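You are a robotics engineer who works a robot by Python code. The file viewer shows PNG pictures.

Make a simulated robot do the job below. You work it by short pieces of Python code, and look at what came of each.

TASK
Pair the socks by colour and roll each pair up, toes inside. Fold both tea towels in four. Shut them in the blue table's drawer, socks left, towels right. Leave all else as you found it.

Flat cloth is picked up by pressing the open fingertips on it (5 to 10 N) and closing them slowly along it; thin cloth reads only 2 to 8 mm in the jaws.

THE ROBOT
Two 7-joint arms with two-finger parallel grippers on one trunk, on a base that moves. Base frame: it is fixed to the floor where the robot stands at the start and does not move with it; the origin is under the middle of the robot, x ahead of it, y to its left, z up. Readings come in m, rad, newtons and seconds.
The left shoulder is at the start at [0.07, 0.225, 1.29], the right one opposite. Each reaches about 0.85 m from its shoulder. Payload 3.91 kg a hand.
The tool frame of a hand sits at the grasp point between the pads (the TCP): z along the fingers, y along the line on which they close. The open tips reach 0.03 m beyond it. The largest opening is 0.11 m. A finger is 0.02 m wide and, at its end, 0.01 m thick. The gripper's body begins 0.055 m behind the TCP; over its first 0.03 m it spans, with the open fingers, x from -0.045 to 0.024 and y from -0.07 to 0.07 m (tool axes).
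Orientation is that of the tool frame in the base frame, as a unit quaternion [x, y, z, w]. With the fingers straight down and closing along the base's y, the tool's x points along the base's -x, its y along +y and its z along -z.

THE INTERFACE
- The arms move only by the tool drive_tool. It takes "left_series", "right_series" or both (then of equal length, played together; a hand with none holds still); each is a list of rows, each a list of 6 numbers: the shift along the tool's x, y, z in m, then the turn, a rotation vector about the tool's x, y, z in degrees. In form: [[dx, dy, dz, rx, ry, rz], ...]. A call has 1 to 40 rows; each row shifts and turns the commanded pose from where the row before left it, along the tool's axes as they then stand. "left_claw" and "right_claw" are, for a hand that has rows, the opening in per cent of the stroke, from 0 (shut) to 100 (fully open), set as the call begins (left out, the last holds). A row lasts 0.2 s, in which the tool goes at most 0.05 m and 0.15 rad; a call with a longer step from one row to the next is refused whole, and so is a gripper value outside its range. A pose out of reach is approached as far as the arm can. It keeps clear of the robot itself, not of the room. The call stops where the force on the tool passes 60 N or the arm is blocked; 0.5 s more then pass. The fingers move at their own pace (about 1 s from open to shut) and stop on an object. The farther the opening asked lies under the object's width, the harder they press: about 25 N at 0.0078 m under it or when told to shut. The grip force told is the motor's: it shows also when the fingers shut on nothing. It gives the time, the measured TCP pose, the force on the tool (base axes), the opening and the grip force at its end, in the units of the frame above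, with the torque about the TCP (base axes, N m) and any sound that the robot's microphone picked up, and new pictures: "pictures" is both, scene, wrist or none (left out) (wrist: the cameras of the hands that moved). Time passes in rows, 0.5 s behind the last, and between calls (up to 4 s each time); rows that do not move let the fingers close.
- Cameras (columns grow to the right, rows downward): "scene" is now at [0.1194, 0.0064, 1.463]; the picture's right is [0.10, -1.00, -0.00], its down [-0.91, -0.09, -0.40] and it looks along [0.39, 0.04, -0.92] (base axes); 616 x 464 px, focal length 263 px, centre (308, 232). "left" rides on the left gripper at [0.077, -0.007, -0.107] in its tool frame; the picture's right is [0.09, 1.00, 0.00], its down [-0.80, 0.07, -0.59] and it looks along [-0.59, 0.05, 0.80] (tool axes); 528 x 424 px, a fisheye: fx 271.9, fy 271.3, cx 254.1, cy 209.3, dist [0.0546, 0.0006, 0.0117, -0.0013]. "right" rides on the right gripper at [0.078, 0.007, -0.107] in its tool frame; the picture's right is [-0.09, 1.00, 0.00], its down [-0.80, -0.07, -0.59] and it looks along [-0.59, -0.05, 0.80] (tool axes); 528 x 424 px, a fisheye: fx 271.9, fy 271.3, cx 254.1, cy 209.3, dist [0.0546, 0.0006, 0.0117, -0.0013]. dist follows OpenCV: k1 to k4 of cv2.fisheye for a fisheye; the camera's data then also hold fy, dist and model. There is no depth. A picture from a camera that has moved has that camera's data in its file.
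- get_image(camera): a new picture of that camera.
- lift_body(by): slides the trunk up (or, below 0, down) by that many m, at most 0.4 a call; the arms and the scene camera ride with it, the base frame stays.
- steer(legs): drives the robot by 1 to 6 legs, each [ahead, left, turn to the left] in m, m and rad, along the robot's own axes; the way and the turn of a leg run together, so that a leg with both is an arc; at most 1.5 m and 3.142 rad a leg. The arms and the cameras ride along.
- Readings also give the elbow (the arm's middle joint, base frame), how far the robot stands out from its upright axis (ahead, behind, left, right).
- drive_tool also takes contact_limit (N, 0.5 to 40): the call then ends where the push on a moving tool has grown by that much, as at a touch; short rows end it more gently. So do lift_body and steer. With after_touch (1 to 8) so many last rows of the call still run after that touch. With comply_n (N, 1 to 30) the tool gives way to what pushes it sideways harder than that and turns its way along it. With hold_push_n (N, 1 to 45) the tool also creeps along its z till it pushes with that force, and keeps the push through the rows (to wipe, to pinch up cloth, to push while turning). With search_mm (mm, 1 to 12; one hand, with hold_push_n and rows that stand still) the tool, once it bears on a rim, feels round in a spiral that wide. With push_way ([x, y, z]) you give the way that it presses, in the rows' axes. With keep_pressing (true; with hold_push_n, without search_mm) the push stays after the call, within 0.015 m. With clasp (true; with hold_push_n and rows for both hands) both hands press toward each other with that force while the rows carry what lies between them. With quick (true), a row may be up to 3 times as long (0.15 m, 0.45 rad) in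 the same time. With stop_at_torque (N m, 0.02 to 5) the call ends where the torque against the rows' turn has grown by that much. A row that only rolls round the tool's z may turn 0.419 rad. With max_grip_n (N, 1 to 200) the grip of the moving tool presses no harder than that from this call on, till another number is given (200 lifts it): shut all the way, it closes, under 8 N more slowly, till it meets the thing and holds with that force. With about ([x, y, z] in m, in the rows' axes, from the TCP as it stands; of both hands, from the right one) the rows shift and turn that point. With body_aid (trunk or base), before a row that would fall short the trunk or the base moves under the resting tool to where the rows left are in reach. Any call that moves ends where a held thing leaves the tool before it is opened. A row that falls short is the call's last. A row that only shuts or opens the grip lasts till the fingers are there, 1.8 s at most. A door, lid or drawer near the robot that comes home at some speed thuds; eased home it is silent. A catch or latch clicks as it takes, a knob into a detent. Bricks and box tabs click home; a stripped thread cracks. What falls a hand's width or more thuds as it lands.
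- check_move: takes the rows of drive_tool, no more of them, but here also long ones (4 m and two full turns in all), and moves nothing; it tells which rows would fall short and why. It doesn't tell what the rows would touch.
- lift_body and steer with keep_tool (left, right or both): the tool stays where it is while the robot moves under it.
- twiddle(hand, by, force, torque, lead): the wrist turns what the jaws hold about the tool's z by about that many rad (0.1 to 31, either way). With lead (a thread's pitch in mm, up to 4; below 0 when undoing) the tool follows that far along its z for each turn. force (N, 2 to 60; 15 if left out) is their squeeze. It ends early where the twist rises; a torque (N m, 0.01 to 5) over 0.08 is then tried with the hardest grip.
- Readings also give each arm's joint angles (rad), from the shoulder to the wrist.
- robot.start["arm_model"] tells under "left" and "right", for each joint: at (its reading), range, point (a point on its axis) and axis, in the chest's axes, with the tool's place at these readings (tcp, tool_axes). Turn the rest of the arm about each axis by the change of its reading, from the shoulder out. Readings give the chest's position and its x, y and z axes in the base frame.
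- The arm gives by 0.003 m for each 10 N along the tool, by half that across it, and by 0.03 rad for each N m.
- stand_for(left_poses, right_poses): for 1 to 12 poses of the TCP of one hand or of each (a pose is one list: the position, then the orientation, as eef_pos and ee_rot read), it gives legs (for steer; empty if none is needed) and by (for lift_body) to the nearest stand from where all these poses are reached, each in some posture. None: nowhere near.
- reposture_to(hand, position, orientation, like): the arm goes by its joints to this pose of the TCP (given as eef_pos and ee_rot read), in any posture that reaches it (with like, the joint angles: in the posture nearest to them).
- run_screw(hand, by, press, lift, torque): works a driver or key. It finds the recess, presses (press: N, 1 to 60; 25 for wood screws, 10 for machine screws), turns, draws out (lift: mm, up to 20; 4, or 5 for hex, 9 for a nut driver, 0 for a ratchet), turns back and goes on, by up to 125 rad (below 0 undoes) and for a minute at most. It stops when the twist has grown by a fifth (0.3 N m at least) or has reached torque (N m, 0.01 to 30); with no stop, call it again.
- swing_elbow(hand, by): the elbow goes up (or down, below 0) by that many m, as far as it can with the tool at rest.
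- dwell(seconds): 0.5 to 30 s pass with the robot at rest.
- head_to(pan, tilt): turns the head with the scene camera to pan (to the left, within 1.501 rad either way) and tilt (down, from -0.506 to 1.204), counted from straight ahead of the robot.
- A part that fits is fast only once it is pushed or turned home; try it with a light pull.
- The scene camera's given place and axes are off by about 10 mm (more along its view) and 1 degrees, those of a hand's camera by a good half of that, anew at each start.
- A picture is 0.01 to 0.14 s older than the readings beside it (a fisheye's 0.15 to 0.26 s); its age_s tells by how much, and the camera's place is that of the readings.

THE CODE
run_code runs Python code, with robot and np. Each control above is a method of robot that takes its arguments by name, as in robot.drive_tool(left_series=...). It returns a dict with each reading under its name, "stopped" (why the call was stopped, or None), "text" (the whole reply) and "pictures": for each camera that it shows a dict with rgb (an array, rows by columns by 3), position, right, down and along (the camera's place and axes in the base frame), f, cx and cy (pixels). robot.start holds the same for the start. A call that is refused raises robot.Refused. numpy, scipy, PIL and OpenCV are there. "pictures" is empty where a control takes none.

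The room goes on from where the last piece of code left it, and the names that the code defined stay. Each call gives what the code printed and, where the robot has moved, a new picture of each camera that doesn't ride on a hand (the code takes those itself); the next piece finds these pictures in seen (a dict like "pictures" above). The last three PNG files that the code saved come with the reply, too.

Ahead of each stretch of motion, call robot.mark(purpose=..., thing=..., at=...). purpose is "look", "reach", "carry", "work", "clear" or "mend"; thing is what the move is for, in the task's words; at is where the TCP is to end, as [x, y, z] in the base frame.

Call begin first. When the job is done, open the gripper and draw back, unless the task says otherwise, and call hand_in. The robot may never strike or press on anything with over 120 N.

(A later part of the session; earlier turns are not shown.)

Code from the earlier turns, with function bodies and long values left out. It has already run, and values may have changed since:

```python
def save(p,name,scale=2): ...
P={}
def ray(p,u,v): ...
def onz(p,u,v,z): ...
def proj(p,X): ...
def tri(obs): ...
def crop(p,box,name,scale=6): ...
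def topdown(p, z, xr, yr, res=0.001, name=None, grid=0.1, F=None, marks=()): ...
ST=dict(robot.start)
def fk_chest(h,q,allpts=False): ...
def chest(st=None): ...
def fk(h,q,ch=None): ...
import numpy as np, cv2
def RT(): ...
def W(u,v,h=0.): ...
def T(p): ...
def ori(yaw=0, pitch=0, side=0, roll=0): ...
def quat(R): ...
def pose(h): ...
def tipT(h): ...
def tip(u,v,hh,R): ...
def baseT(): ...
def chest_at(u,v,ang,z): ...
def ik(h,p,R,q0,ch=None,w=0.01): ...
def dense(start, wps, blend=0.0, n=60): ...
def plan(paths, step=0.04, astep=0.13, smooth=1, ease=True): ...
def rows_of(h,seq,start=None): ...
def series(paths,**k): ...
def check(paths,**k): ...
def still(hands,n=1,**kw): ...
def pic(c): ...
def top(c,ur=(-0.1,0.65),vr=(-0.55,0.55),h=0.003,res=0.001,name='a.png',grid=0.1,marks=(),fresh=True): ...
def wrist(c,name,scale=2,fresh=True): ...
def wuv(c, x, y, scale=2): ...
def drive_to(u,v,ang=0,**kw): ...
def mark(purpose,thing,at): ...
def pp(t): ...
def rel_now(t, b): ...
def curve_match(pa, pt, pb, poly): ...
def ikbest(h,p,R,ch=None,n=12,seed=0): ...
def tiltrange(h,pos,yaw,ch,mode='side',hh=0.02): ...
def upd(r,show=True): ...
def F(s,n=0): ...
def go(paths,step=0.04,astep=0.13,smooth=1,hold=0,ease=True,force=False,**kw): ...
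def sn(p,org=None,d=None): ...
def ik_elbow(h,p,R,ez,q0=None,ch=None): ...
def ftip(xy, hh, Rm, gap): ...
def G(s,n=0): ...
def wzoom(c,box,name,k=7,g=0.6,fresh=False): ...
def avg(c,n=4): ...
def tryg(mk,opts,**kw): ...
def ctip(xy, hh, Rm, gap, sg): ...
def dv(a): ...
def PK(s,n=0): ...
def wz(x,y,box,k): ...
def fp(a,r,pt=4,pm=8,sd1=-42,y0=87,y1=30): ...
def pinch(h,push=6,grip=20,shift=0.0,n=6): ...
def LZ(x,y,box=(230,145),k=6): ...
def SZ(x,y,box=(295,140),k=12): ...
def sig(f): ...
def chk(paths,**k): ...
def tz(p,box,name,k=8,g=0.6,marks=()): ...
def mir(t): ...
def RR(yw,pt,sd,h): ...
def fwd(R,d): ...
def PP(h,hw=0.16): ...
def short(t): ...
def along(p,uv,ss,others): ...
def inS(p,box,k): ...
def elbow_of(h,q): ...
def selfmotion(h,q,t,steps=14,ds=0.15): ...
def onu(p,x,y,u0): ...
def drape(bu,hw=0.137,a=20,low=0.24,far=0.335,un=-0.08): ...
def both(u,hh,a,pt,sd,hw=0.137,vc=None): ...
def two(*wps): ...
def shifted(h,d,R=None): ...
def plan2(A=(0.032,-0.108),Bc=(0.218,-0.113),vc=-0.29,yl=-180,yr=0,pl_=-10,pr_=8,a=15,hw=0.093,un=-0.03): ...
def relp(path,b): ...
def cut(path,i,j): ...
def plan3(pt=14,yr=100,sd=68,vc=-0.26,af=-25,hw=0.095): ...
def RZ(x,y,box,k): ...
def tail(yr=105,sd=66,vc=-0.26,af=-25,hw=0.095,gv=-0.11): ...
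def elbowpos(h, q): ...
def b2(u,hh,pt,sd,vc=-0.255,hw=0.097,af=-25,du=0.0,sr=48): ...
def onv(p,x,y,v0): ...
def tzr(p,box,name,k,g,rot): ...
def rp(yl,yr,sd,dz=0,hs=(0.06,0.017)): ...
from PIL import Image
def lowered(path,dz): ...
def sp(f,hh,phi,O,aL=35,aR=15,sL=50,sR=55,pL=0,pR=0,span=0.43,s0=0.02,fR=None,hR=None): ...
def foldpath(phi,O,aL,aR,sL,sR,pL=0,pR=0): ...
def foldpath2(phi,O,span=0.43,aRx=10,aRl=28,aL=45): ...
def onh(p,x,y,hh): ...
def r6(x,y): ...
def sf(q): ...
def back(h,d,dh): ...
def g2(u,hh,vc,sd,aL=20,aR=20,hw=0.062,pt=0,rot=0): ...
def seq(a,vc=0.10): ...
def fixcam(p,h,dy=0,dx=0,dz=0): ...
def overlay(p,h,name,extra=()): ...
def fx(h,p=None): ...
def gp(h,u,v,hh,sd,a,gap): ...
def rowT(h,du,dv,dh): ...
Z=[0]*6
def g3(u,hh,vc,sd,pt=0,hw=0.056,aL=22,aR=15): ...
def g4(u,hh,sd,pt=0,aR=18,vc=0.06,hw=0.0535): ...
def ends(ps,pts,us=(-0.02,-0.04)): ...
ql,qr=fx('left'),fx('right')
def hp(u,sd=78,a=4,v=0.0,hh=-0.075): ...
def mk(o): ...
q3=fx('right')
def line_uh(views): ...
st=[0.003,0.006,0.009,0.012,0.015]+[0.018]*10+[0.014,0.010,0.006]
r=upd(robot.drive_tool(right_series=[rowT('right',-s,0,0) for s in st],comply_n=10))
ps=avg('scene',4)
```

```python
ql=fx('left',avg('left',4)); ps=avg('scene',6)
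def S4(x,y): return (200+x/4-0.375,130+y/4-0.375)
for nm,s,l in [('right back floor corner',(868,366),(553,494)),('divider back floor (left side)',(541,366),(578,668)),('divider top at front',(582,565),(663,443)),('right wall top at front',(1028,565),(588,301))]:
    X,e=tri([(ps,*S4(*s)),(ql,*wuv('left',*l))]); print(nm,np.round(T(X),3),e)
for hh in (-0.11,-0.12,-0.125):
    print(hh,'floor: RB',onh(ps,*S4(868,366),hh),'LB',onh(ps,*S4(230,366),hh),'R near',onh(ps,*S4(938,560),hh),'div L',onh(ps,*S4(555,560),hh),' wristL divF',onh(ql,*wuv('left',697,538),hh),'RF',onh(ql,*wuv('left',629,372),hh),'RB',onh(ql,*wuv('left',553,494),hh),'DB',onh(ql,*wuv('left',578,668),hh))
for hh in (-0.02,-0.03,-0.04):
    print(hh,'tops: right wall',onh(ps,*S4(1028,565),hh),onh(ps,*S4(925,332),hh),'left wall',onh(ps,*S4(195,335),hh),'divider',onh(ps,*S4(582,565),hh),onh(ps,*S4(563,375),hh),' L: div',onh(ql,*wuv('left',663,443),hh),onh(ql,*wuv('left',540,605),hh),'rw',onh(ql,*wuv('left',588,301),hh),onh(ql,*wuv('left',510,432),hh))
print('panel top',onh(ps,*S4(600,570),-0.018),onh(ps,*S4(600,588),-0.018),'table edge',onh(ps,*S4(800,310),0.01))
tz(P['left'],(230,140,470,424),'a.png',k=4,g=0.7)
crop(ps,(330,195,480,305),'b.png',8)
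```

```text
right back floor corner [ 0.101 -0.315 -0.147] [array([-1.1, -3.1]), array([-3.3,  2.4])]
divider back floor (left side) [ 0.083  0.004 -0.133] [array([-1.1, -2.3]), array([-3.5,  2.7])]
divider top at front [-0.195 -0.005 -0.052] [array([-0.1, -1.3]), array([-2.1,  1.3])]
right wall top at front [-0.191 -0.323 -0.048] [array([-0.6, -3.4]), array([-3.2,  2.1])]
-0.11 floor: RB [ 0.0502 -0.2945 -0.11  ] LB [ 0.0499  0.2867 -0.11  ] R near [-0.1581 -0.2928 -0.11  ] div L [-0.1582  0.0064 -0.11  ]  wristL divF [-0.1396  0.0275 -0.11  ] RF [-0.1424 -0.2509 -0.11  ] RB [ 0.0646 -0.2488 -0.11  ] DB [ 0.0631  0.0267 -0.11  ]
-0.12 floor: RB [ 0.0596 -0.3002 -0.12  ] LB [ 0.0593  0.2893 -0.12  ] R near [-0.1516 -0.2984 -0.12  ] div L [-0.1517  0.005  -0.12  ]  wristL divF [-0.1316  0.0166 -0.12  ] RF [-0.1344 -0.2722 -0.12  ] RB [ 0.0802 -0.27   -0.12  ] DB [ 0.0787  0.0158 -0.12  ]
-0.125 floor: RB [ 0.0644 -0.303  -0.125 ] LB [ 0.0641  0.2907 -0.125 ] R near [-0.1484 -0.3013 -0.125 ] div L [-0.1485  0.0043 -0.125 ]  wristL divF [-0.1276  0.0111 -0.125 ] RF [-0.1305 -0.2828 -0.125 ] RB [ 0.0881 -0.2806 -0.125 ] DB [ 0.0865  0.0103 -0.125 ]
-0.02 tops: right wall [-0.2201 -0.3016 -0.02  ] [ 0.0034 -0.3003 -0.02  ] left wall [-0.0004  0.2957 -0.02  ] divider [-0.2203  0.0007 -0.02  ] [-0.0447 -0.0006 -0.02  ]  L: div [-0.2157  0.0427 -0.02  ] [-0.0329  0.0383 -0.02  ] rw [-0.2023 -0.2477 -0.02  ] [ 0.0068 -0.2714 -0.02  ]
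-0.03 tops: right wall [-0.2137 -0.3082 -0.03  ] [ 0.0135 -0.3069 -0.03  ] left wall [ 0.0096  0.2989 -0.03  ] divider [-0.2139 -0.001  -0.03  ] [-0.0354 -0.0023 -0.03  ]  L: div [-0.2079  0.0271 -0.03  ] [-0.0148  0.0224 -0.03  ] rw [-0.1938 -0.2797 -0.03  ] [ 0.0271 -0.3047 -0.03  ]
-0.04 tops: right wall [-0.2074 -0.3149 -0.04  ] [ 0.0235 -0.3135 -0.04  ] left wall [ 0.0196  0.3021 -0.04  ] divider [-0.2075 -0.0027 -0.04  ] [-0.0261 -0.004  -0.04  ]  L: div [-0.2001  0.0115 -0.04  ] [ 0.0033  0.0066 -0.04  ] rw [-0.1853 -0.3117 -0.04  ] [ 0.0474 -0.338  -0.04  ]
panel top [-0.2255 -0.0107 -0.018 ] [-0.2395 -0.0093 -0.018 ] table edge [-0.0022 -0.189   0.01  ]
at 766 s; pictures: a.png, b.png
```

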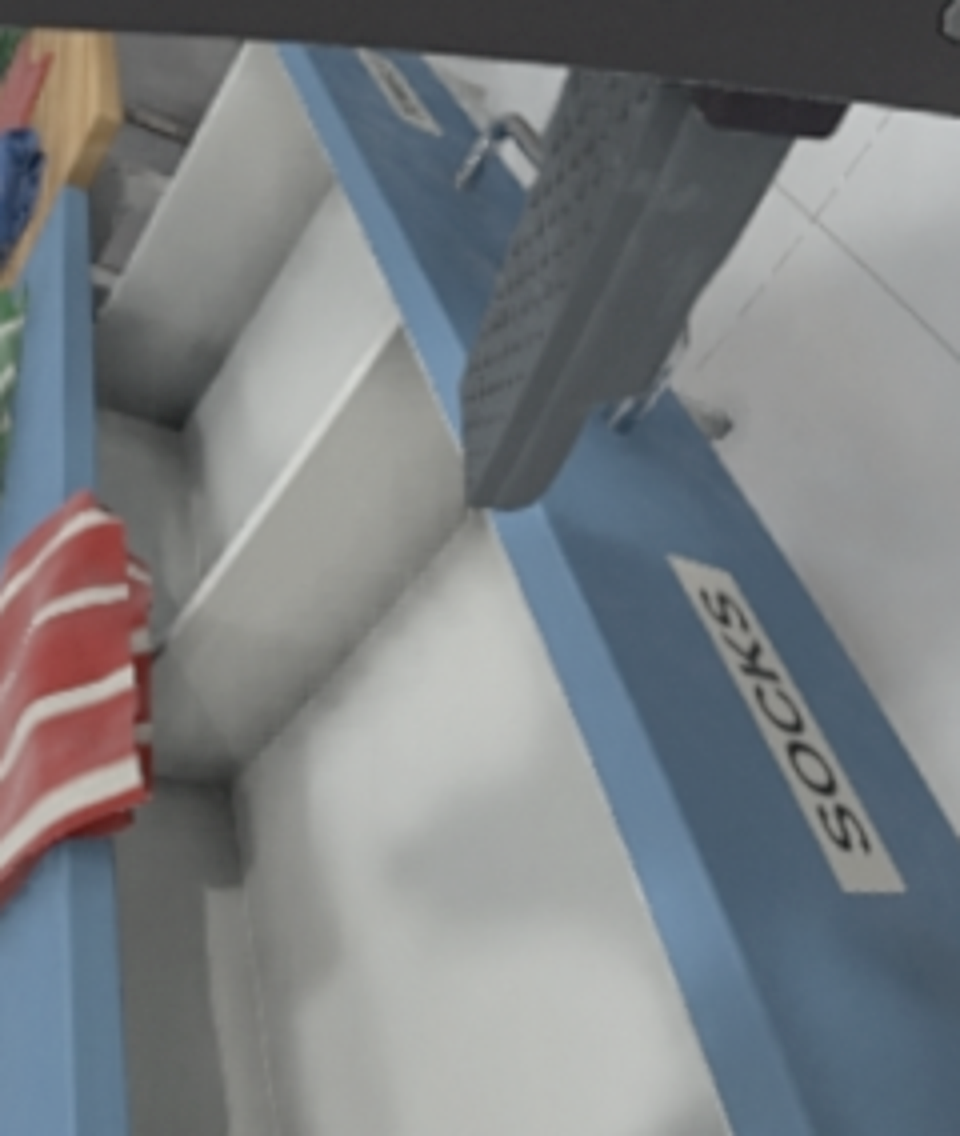

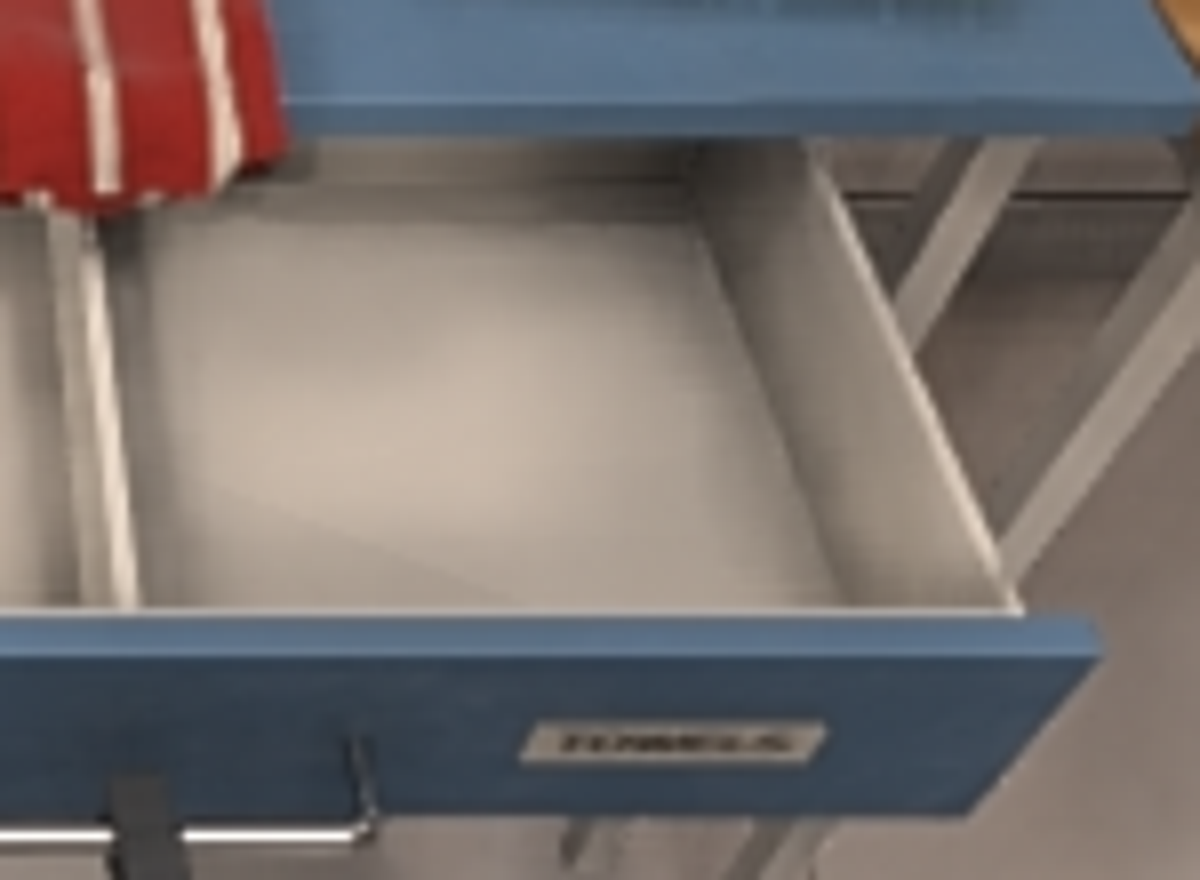

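```python
r=upd(robot.drive_tool(right_series=[rowT('right',-0.005,0,0)]*11,contact_limit=12))
print(r['stopped'],[l for l in r['text'].split('\n') if 'sound' in l or 'heard' in l])
ps=avg('scene',4); crop(ps,(200,130,500,360),'a.png',4)
wrist('right','b.png')
```

```text
t=768.9 stop=None | l tip [-0.269, 0.201, 0.098] F[-0.3, 1.4, 2.1] gap 0.0663 g0 | r tip [-0.308, 0.0, -0.078] F[17.5, 2.6, 2.2] gap 0.0099 g24
None []
at 769 s; pictures: scene, a.png, b.png
```

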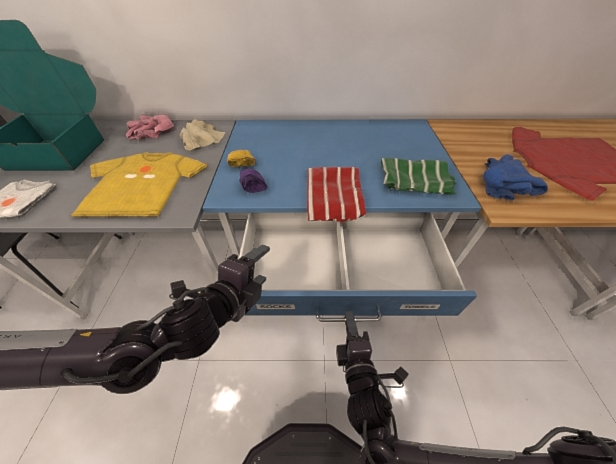

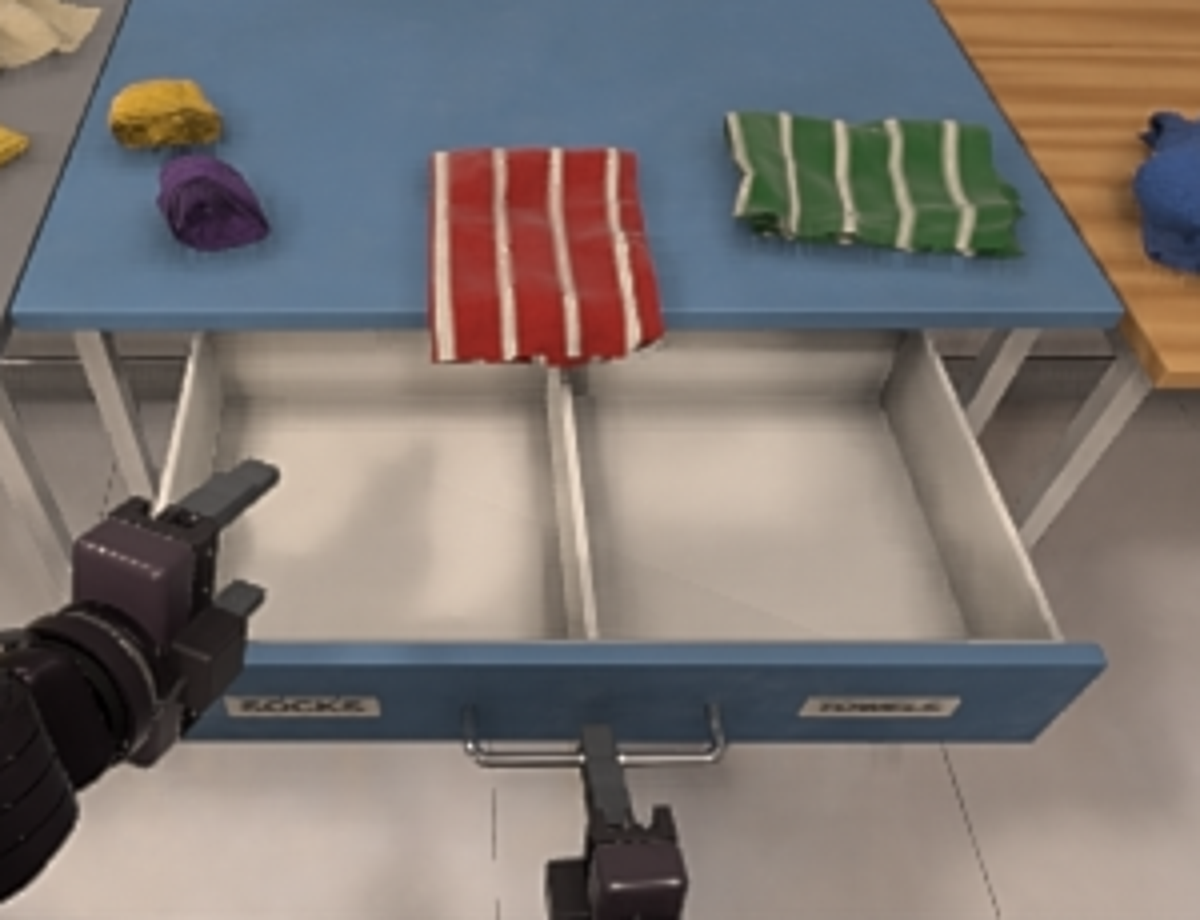

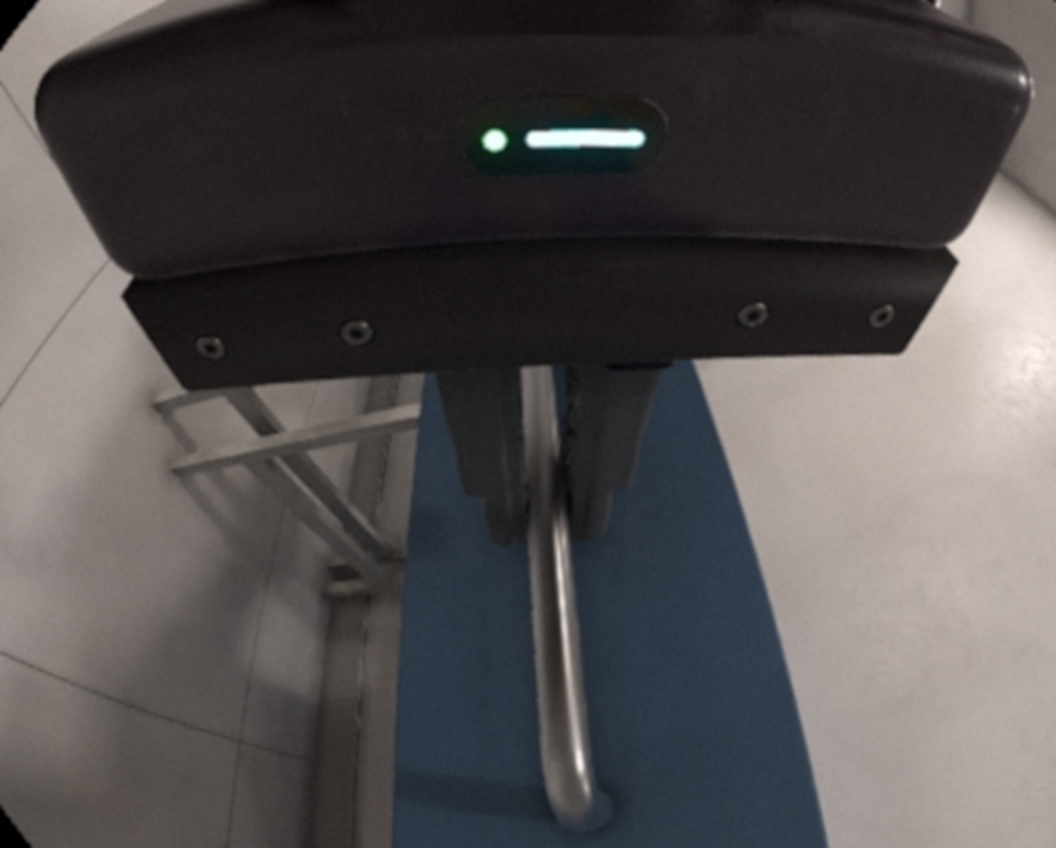

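```python
def redseq(aL=22,aR=18,hw=0.045):
    G=lambda u,hh,vc,sd,pt=0: g2(u,hh,vc,sd,aL,aR,hw=hw,pt=pt)
    return two(g2(-0.10,0.06,0.05,68,aL,aR,hw=0.07),G(-0.005,-0.005,0.05,72),G(-0.06,0.14,0.03,60),G(-0.09,0.2,-0.06,50),G(-0.04,0.15,-0.125,45),G(-0.12,0.02,-0.125,30),G(-0.195,-0.08,-0.125,10,6))
def greenseq(aL=22,aR=10,hw=0.085):
    G=lambda u,hh,vc,sd,pt=0: g2(u,hh,vc,sd,aL,aR,hw=hw,pt=pt)
    return two(G(-0.10,0.06,-0.19,68),G(0.2,0.04,-0.27,40),G(0.1,0.04,-0.17,40),G(-0.06,0.06,-0.17,60),G(-0.005,-0.005,-0.16,72),G(-0.04,0.12,-0.15,50),G(-0.19,-0.06,-0.15,20))
for ub in (-0.57,-0.60):
  for vb in (-0.04,-0.08,-0.12):
    print(ub,vb,'red',short(chk(relp(redseq(),(ub,vb,0)),step=0.05,astep=0.2))[:200])
    print(ub,vb,'green',short(chk(relp(greenseq(),(ub,vb,0)),step=0.05,astep=0.2))[:200])
```

```text
-0.57 -0.04 red every row is in reach
-0.57 -0.04 green every row is in reach
-0.57 -0.08 red every row is in reach
-0.57 -0.08 green every row is in reach
-0.57 -0.12 red every row is in reach
-0.57 -0.12 green every row is in reach
-0.6 -0.04 red every row is in reach
-0.6 -0.04 green left hand would fall short: row 11 (row 11: the arm is stretched; short by 0.021 m and 0.052 rad)
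-0.6 -0.08 red every row is in reach
-0.6 -0.08 green left hand would fall short: row 11 (row 11: the arm is stretched; short by 0.005 m and 0.017 rad)
-0.6 -0.12 red every row is in reach
-0.6 -0.12 green every row is in reach
at 769 s; pictures: scene
```

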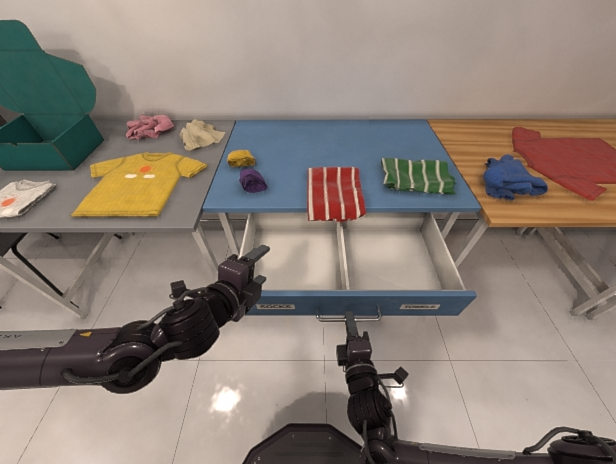

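```python
mark('clear','drawer',W(-0.37,0.0,0.05))
r=upd(robot.drive_tool(right_series=[rowT('right',0.002,0,0)]*2+[Z]*2,right_claw=55,max_grip_n=22))
B3=(-0.58,-0.10,0)
tg=relp(two(g2(-0.105,0.065,0.05,68,22,18,hw=0.075)),B3)
print([np.round(T(tg[h][0][0]),3) for h in tg])
Lp=pose('left')
pa={'right':[hp(-0.365,76,6,0.0,-0.07),tip(-0.352,0.04,0.02,ori(102,0,-70)),tip(-0.31,0.11,0.07,ori(106,0,-68)),tg['right'][0]],
    'left':[(Lp[0]*0.9+tg['left'][0][0]*0.1,Lp[1]),(Lp[0]*0.5+tg['left'][0][0]*0.5,Lp[1]),(Lp[0]*0.2+tg['left'][0][0]*0.8,tg['left'][0][1]),tg['left'][0]]}
print(short(chk(pa,step=0.03)))
mark('reach','red tea towel',W(-0.03,0.05,0.0))
r=go(pa,step=0.03,right_claw=60)
drive_to(*B3)
r=upd(robot.head_to(pan=0.0,tilt=0.85)) if abs(ST['head pan, tilt'][1]-0.85)>0.02 else r
ps=avg('scene',3); Image.fromarray(ps['rgb']).resize((1232,928),Image.LANCZOS).save('a.png')
avg('left',3); avg('right',3)
overlay(fx('left'),'left','b.png'); overlay(fx('right'),'right','c.png')
print(ST['left_joint angles'],ST['right_joint angles'])
```

```text
t=770.3 stop=None | l tip [-0.27, 0.201, 0.098] F[0.4, 2.9, 2.6] gap 0.0663 g0 | r tip [-0.312, 0.002, -0.079] F[0.3, 2.8, 3.3] gap 0.0606 g0
    {'left_mean force': [-0.61, 2.7, 2.61], 'right_mean force': [-0.34, 2.89, 3.09]}
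[array([-0.303,  0.337,  0.076]), array([-0.303,  0.168,  0.076])]
every row is in reach
t=773.8 stop=None | l tip [-0.277, 0.327, 0.066] F[2.0, 0.3, 1.1] gap 0.0663 g0 | r tip [-0.276, 0.177, 0.065] F[-0.3, 2.4, 1.7] gap 0.0655 g0
t=776.3 stop=None | l tip [-0.105, 0.121, 0.066] F[1.8, 1.8, 0.7] gap 0.0663 g0 | r tip [-0.105, -0.03, 0.065] F[0.8, 3.0, 3.8] gap 0.0655 g0
base [-0.5802 -0.1039 -0.3589]
[1.114, 1.463, -2.1, 2.211, 0.581, -0.297, -0.499] [0.29, 0.297, -1.36, 1.911, 1.014, -0.735, -1.475]
at 776 s; pictures: scene, a.png, b.png, c.png
```

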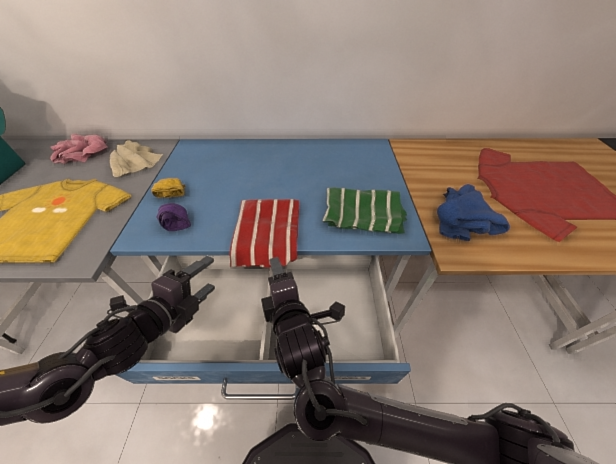

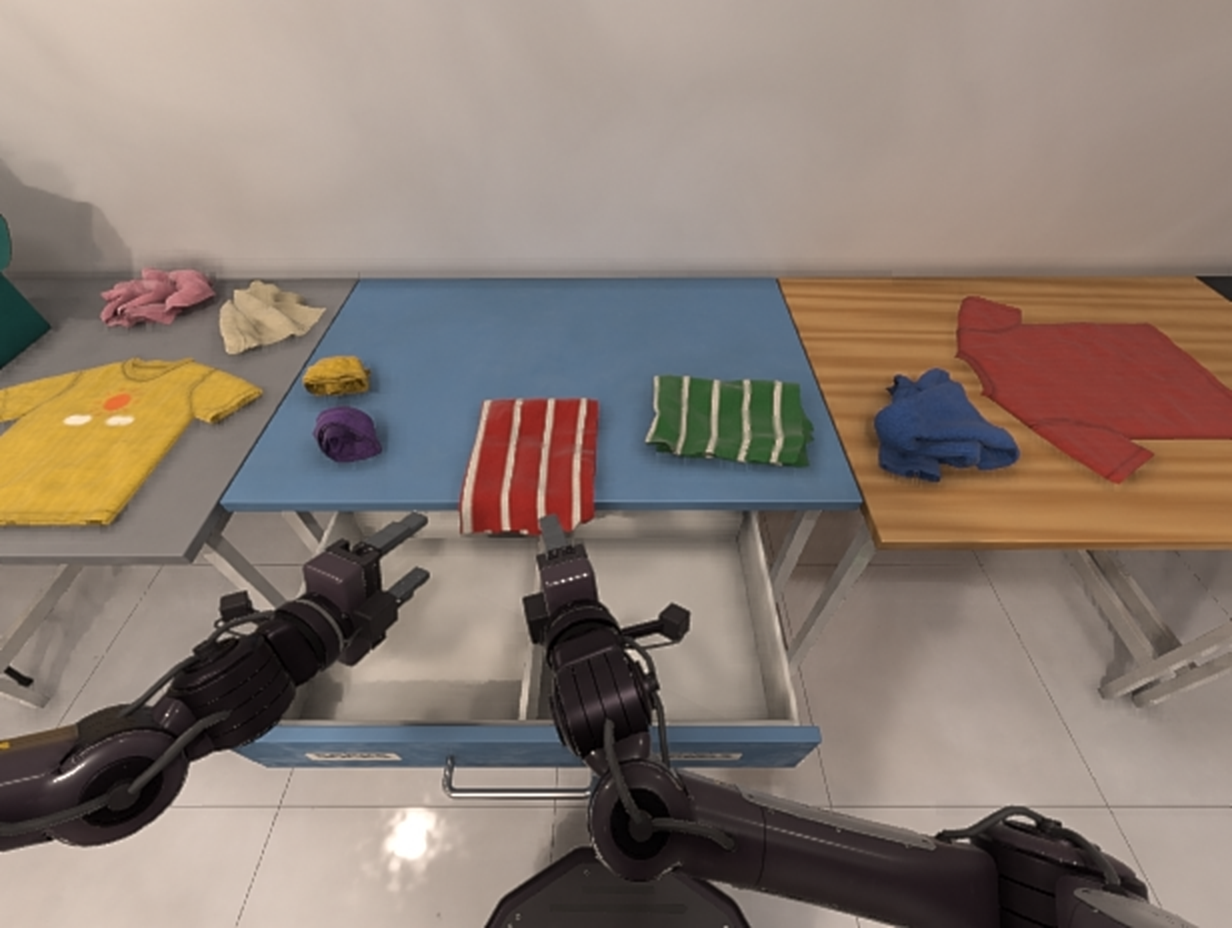

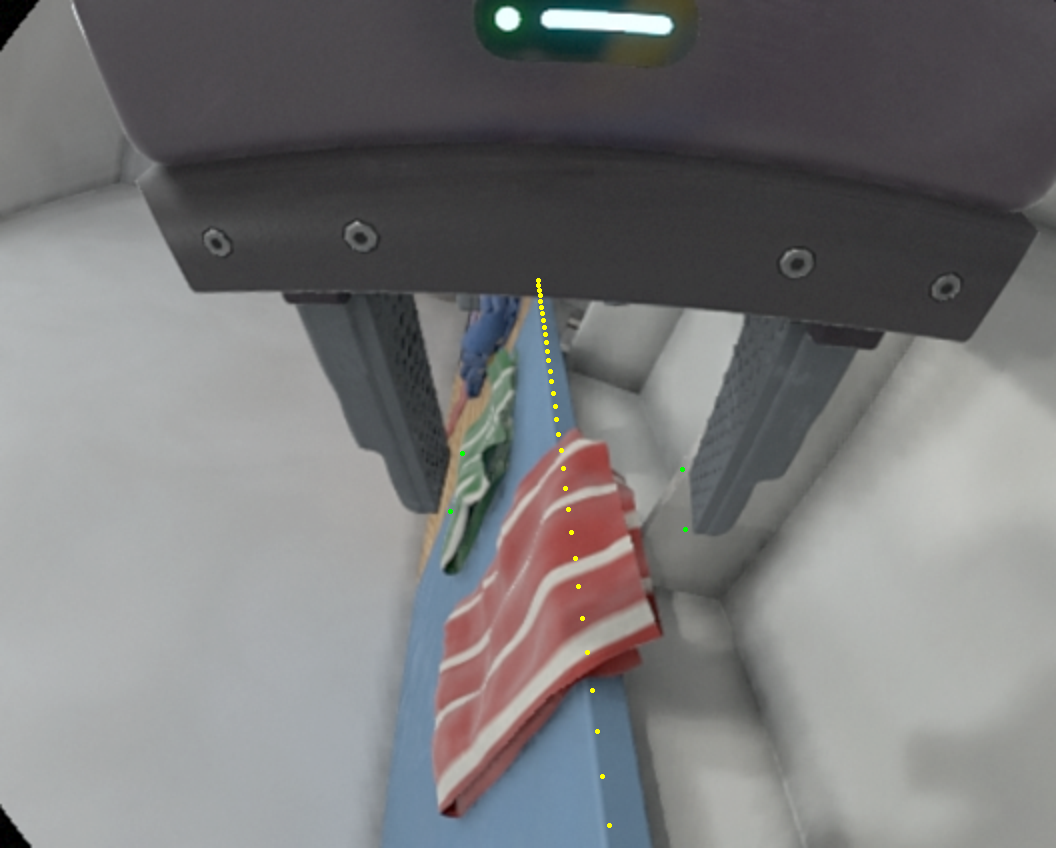

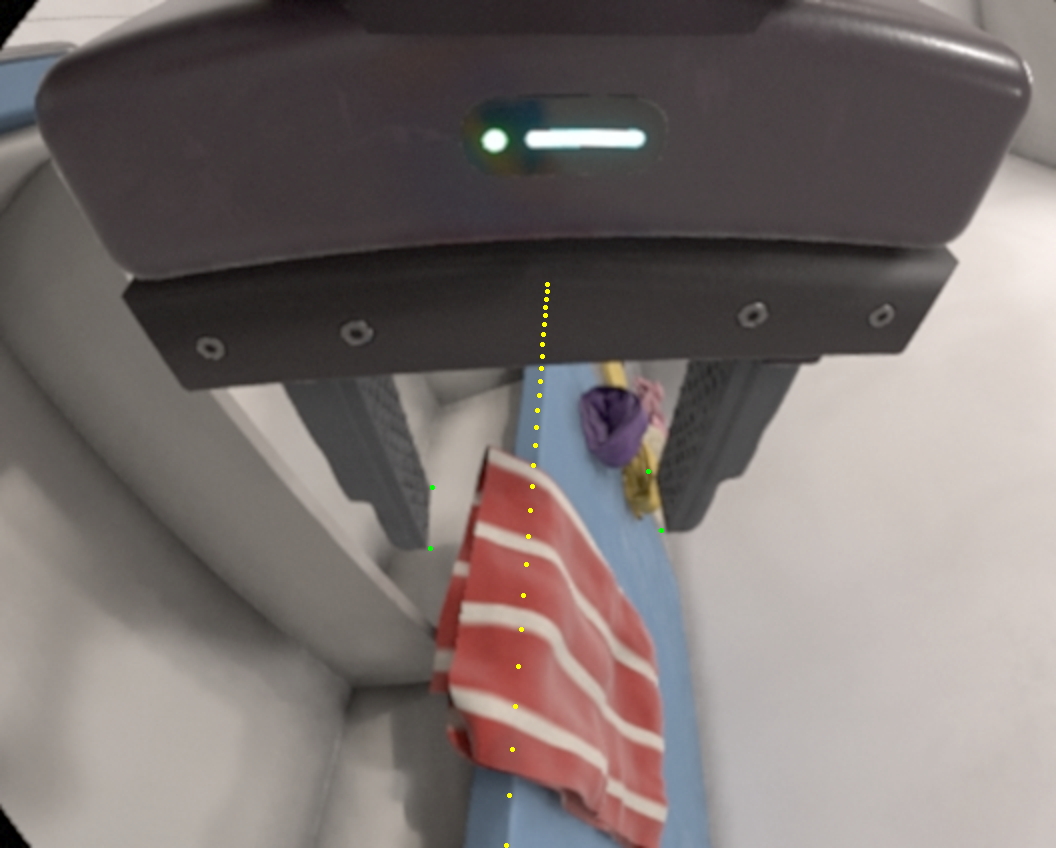

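```python
ql,qr=fx('left',avg('left',5)),fx('right',avg('right',5))
tz(ql,(270,200,360,360),'a.png',k=7); tz(qr,(190,210,280,400),'b.png',k=6)
for nm,ls,rs in [('top fold corner',(661,632),(488,449)),('C',(631,542),(476,529)),('B',(616,488),(462,612)),('A',(607,444),(452,693)),('F(2nd layer)',(637,519),(454,569)),('G corner (2nd)',(632,487),(430,692))]:
    X,e=tri([(ql,*wuv('left',*ls)),(qr,*wuv('right',*rs))]); print(nm,np.round(T(X),3),e)
def line_vh(views):
    A=[];b=[]
    for p,h,xy in views:
        o,d=ray(p,*wuv(h,*xy)); o2=T(o); d2=T(o+d)-o2
        n=np.array([-d2[2],d2[1]]); n/=np.linalg.norm(n); A.append(n); b.append(n@o2[[1,2]])
    A=np.array(A);b=np.array(b); x=np.linalg.lstsq(A,b,rcond=None)[0]; return np.round(x,4),np.round(A@x-b,4)
print('divider top',line_vh([(ql,'left',(668,492)),(qr,'right',(300,500)),(qr,'right',(400,598))]))
def onvv(p,h,xy,v):
    o,d=ray(p,*wuv(h,*xy)); o2=T(o); d2=T(o+d)-o2; return np.round(o2+d2*(v-o2[1])/d2[1],3)
print('floor at divider R',onvv(qr,'right',(352,687),-0.005),onvv(qr,'right',(200,550),-0.005),' L',onvv(ql,'left',(722,599),0.005),onvv(ql,'left',(850,430),0.005))
print('edge',onh(ql,*wuv('left',602,800),0.01),onh(qr,*wuv('right',510,820),0.01))
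```

```text
top fold corner [-0.036  0.108 -0.007] [array([ 2.2, -0.4]), array([1.5, 0.4])]
C [-0.031  0.048 -0.008] [array([ 0.8, -0.2]), array([0.8, 0.2])]
B [-0.027 -0.001 -0.01 ] [array([ 0.4, -0.1]), array([0.5, 0.1])]
A [-0.029 -0.043 -0.009] [array([ 1.2, -0.2]), array([1.9, 0.4])]
F(2nd layer) [-0.029  0.025 -0.017] [array([ 0.4, -0.1]), array([0.4, 0.1])]
G corner (2nd) [-0.01  -0.031 -0.034] [array([ 1.5, -0.3]), array([2.1, 0.5])]
divider top (array([ 0.0035, -0.0388]), array([-0.    ,  0.0014, -0.0014]))
floor at divider R [ 0.023 -0.005 -0.113] [-0.107 -0.005 -0.107]  L [ 0.037  0.005 -0.13 ] [-0.117  0.005 -0.124]
edge [-0.0014  0.1691  0.01  ] [-0.0018 -0.0897  0.01  ]
at 776 s; pictures: a.png, b.png
```

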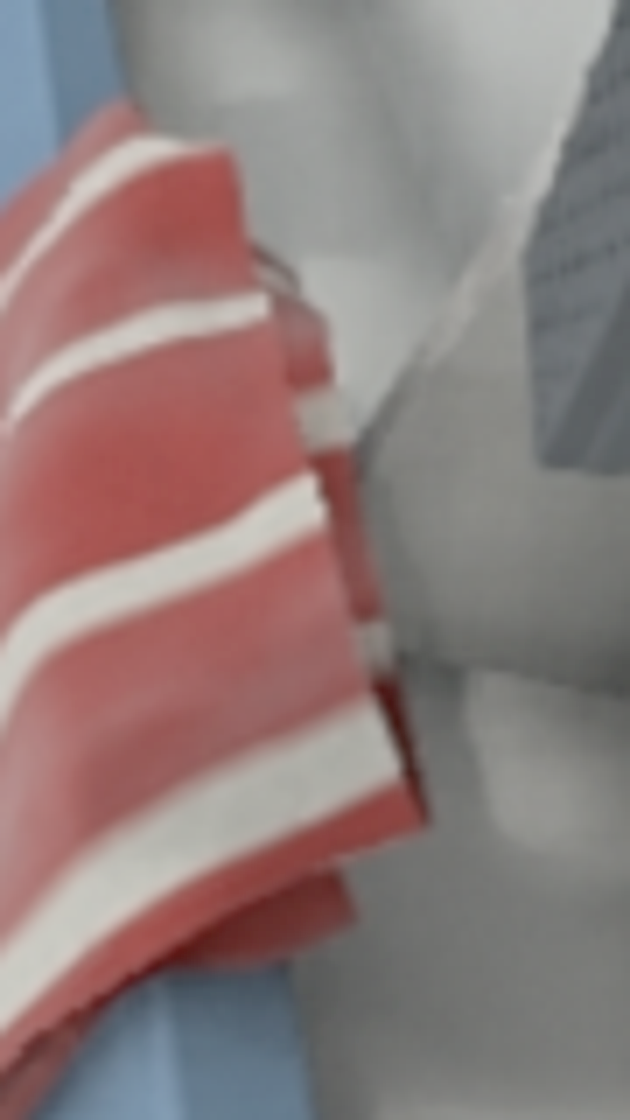

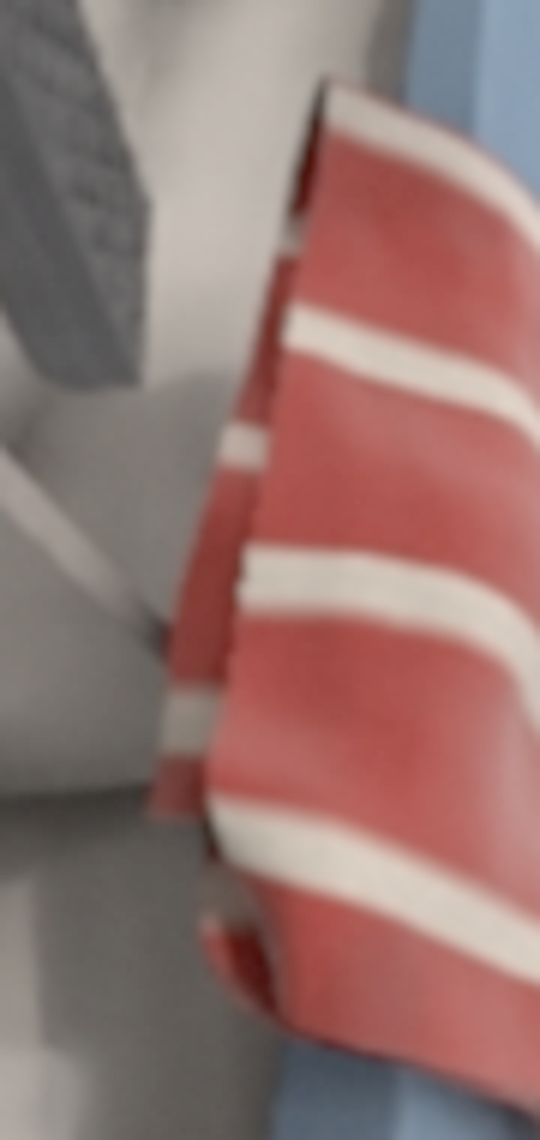

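```python
G1=0.095; sd=70; aL=22; aR=27
def along(h,u,v,hh,a,u0): return gp(h,u,v+(1 if h=='left' else -1)*(u0-u)*np.tan(np.radians(a)),hh,sd,a,G1)
pa={'left':[along('left',-0.075,0.088,-0.008,aL,-0.006),along('left',-0.05,0.088,-0.029,aL,-0.006),along('left',-0.025,0.088,-0.033,aL,-0.006),along('left',-0.002,0.088,-0.032,aL,-0.006)],
    'right':[along('right',-0.075,-0.020,-0.015,aR,0.005),along('right',-0.05,-0.020,-0.041,aR,0.005),along('right',-0.02,-0.020,-0.046,aR,0.005),along('right',0.005,-0.020,-0.044,aR,0.005)]}
print(short(chk(pa,step=0.015)))
r=go(cut(pa,0,3),step=0.015,left_claw=86,right_claw=86)
avg('left',3); avg('right',3)
overlay(fx('left'),'left','b.png'); overlay(fx('right'),'right','c.png')
ps=avg('scene',3); crop(ps,(130,200,400,400),'a.png',4)
```

```text
every row is in reach
t=779.1 stop=None | l tip [-0.01, 0.089, 0.012] F[0.4, 0.7, 2.5] gap 0.0944 g0 | r tip [-0.006, -0.025, -0.001] F[0.1, 1.5, 4.3] gap 0.0946 g0
at 779 s; pictures: scene, b.png, c.png, a.png
```

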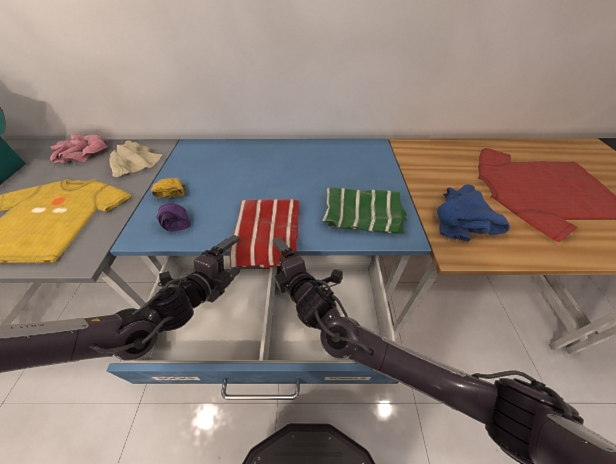

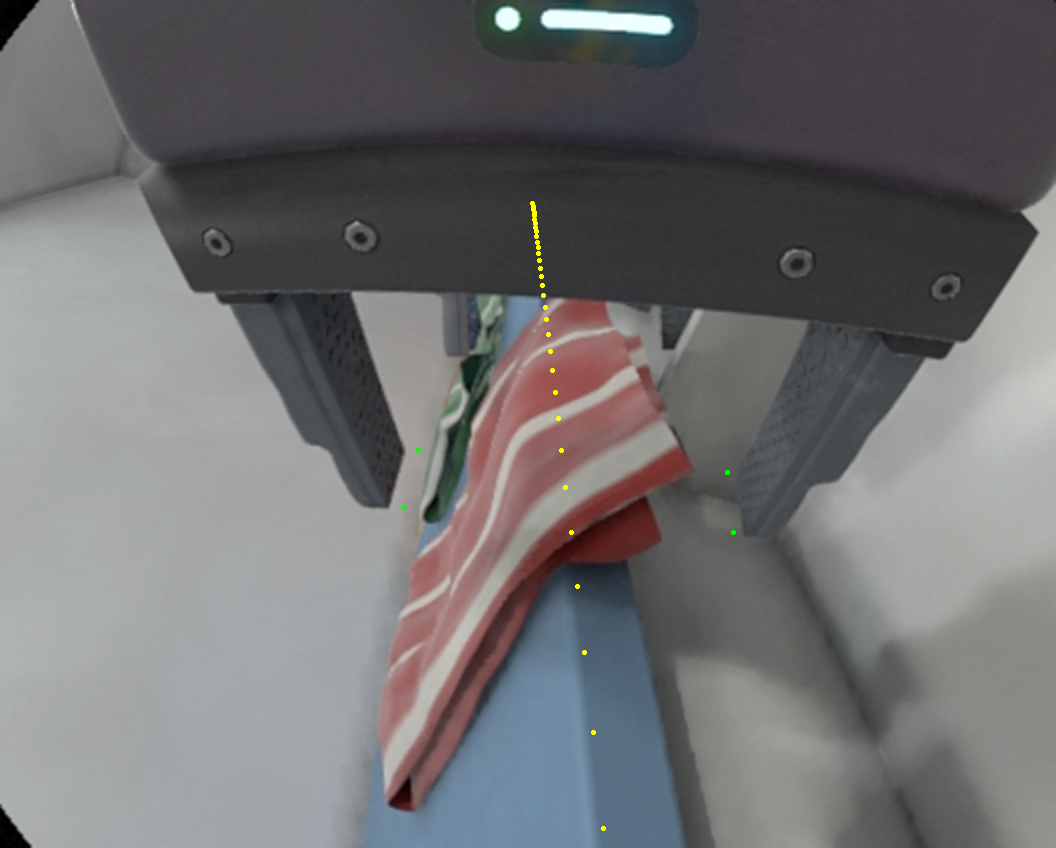

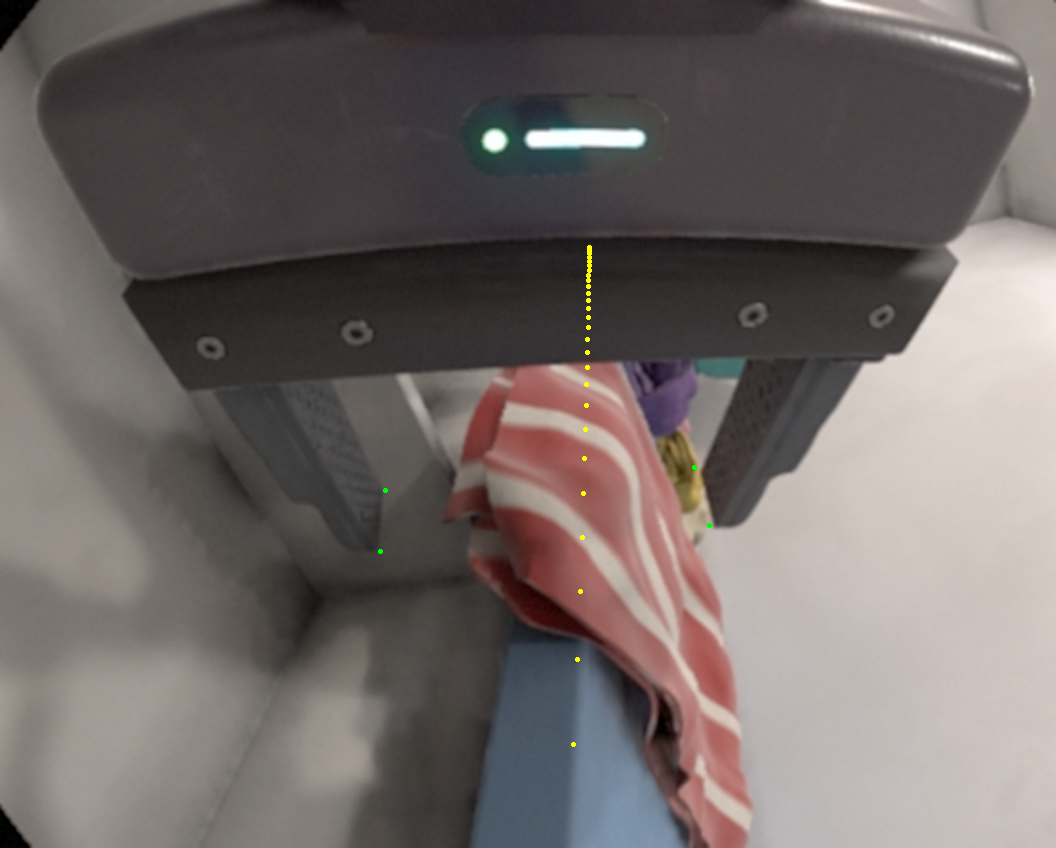

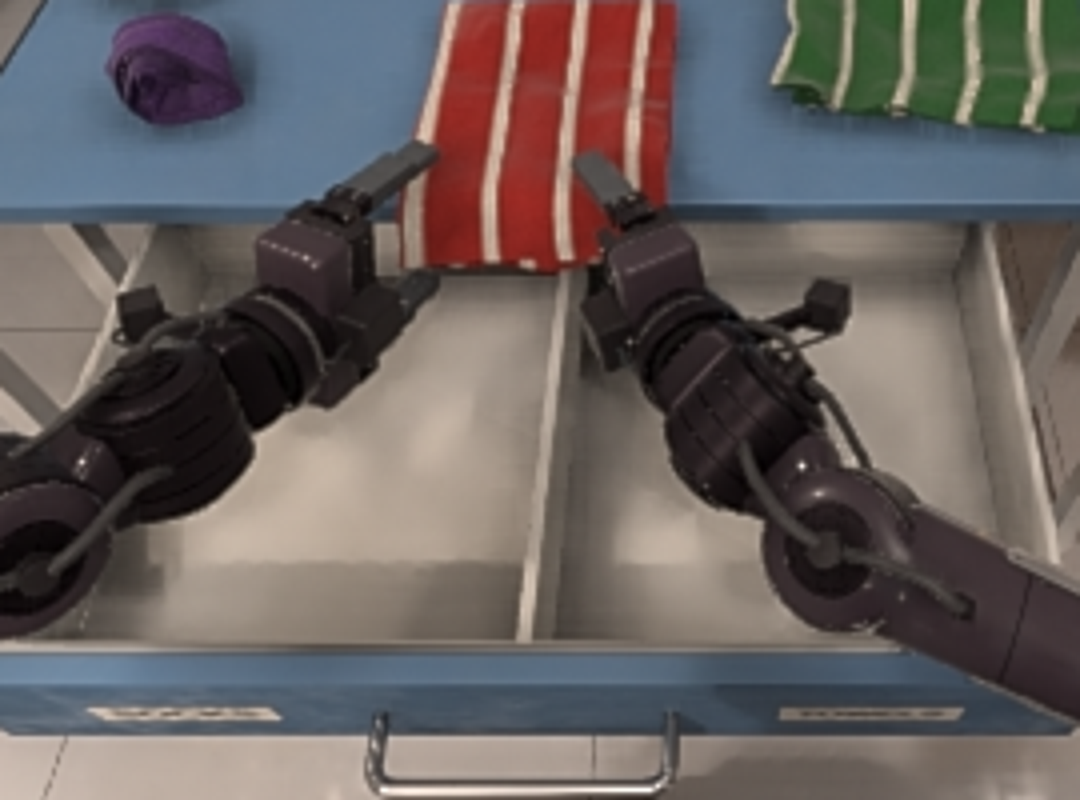

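```python
ql2,qr2=fx('left'),fx('right')
for nm,obs in [('bottom fold corner',[(ql,*wuv('left',640,664)),(ql2,*wuv('left',661,540))]),('top fold corner',[(ql,*wuv('left',661,632)),(ql2,*wuv('left',692,470))]),('bottom A end',[(qr,*wuv('right',448,727)),(qr2,*wuv('right',469,557))]),('2nd corner',[(qr,*wuv('right',430,692)),(qr2,*wuv('right',444,522))])]:
    X,e=tri(obs); print(nm,np.round(T(X),3),e)
print('divider',line_vh([(ql,'left',(668,492)),(ql2,'left',(680,345)),(qr,'right',(400,598)),(qr2,'right',(425,420))]))
print('floor line R',line_vh([(qr,'right',(200,550)),(qr2,'right',(270,530))]))
print('floor corner',[np.round(T(tri(o)[0]),3) for o in ([(qr,*wuv('right',352,687)),(qr2,*wuv('right',322,597))],[(ql,*wuv('left',722,599)),(ql2,*wuv('left',750,503))])])
print('edge',line_uh([(ql,'left',(602,800)),(ql2,'left',(590,800))]),line_uh([(qr,'right',(510,820)),(qr2,'right',(573,800))]))
tz(qr2,(205,190,320,340),'a.png',k=7)
```

```text
bottom fold corner [-0.02   0.114 -0.007] [array([-0.4, -0. ]), array([ 0.6, -0. ])]
top fold corner [-0.041  0.112 -0.005] [array([0.1, 0. ]), array([-0.1, -0. ])]
bottom A end [-0.015 -0.052 -0.015] [array([-0.1, -0. ]), array([0.2, 0. ])]
2nd corner [-0.015 -0.034 -0.027] [array([-0.4, -0. ]), array([0.6, 0.1])]
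divider (array([ 0.0043, -0.037 ]), array([-0.0011,  0.0011,  0.0003, -0.0002]))
floor line R (array([ 0.013 , -0.1365]), array([-0., -0.]))
floor corner [array([ 0.03 , -0.001, -0.12 ]), array([ 0.016,  0.027, -0.102])]
edge (array([-0.0115,  0.0157]), array([0., 0.])) (array([0.0002, 0.009 ]), array([-0., -0.]))
at 779 s; pictures: a.png
```

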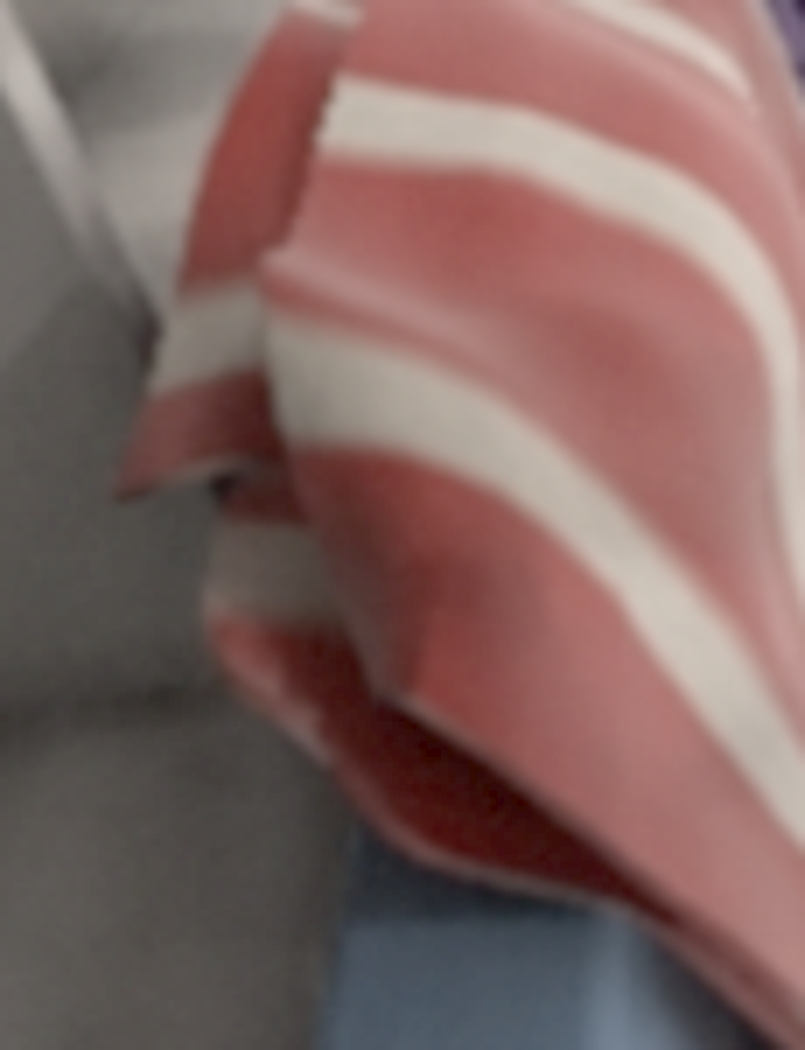

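```python
pa={'left':[gp('left',-0.008,0.094,-0.031,sd,21,G1),gp('left',-0.003,0.093,-0.027,sd,20,G1),gp('left',-0.006,0.093,-0.020,sd,19,G1),gp('left',-0.006,0.093,-0.009,sd,18,G1),gp('left',-0.013,0.095,-0.001,sd,18,G1)],
    'right':[gp('right',0.004,-0.020,-0.042,sd,26,G1),gp('right',-0.001,-0.019,-0.030,sd,23,G1),gp('right',-0.0055,-0.018,-0.020,sd,19,G1),gp('right',-0.0055,-0.017,-0.009,sd,16,G1),gp('right',-0.013,-0.018,-0.001,sd,16,G1)]}
r=go(pa,step=0.008,smooth=0)
r=upd(robot.drive_tool(left_series=[Z]*5+[rowT('left',0.0035,-0.001,0)]*3,right_series=[Z]*5+[rowT('right',0.0035,0.001,0)]*3,left_claw=32,right_claw=32))
pr=avg('right',3); pl=avg('left',3)
tz(pr,(200,170,350,350),'a.png',k=6); tz(pl,(210,140,360,320),'b.png',k=6)
```

```text
t=781.8 stop=None | l tip [0.002, 0.09, 0.044] F[1.1, 2.1, 1.7] gap 0.0944 g0 | r tip [0.003, -0.014, 0.043] F[2.0, 1.9, 2.6] gap 0.0946 g0
t=785.2 stop=None | l tip [0.013, 0.087, 0.043] F[-0.5, 2.6, 1.3] gap 0.0351 g0 | r tip [0.013, -0.011, 0.044] F[-0.7, 3.3, 2.7] gap 0.0354 g0
at 785 s; pictures: scene, a.png, b.png
```

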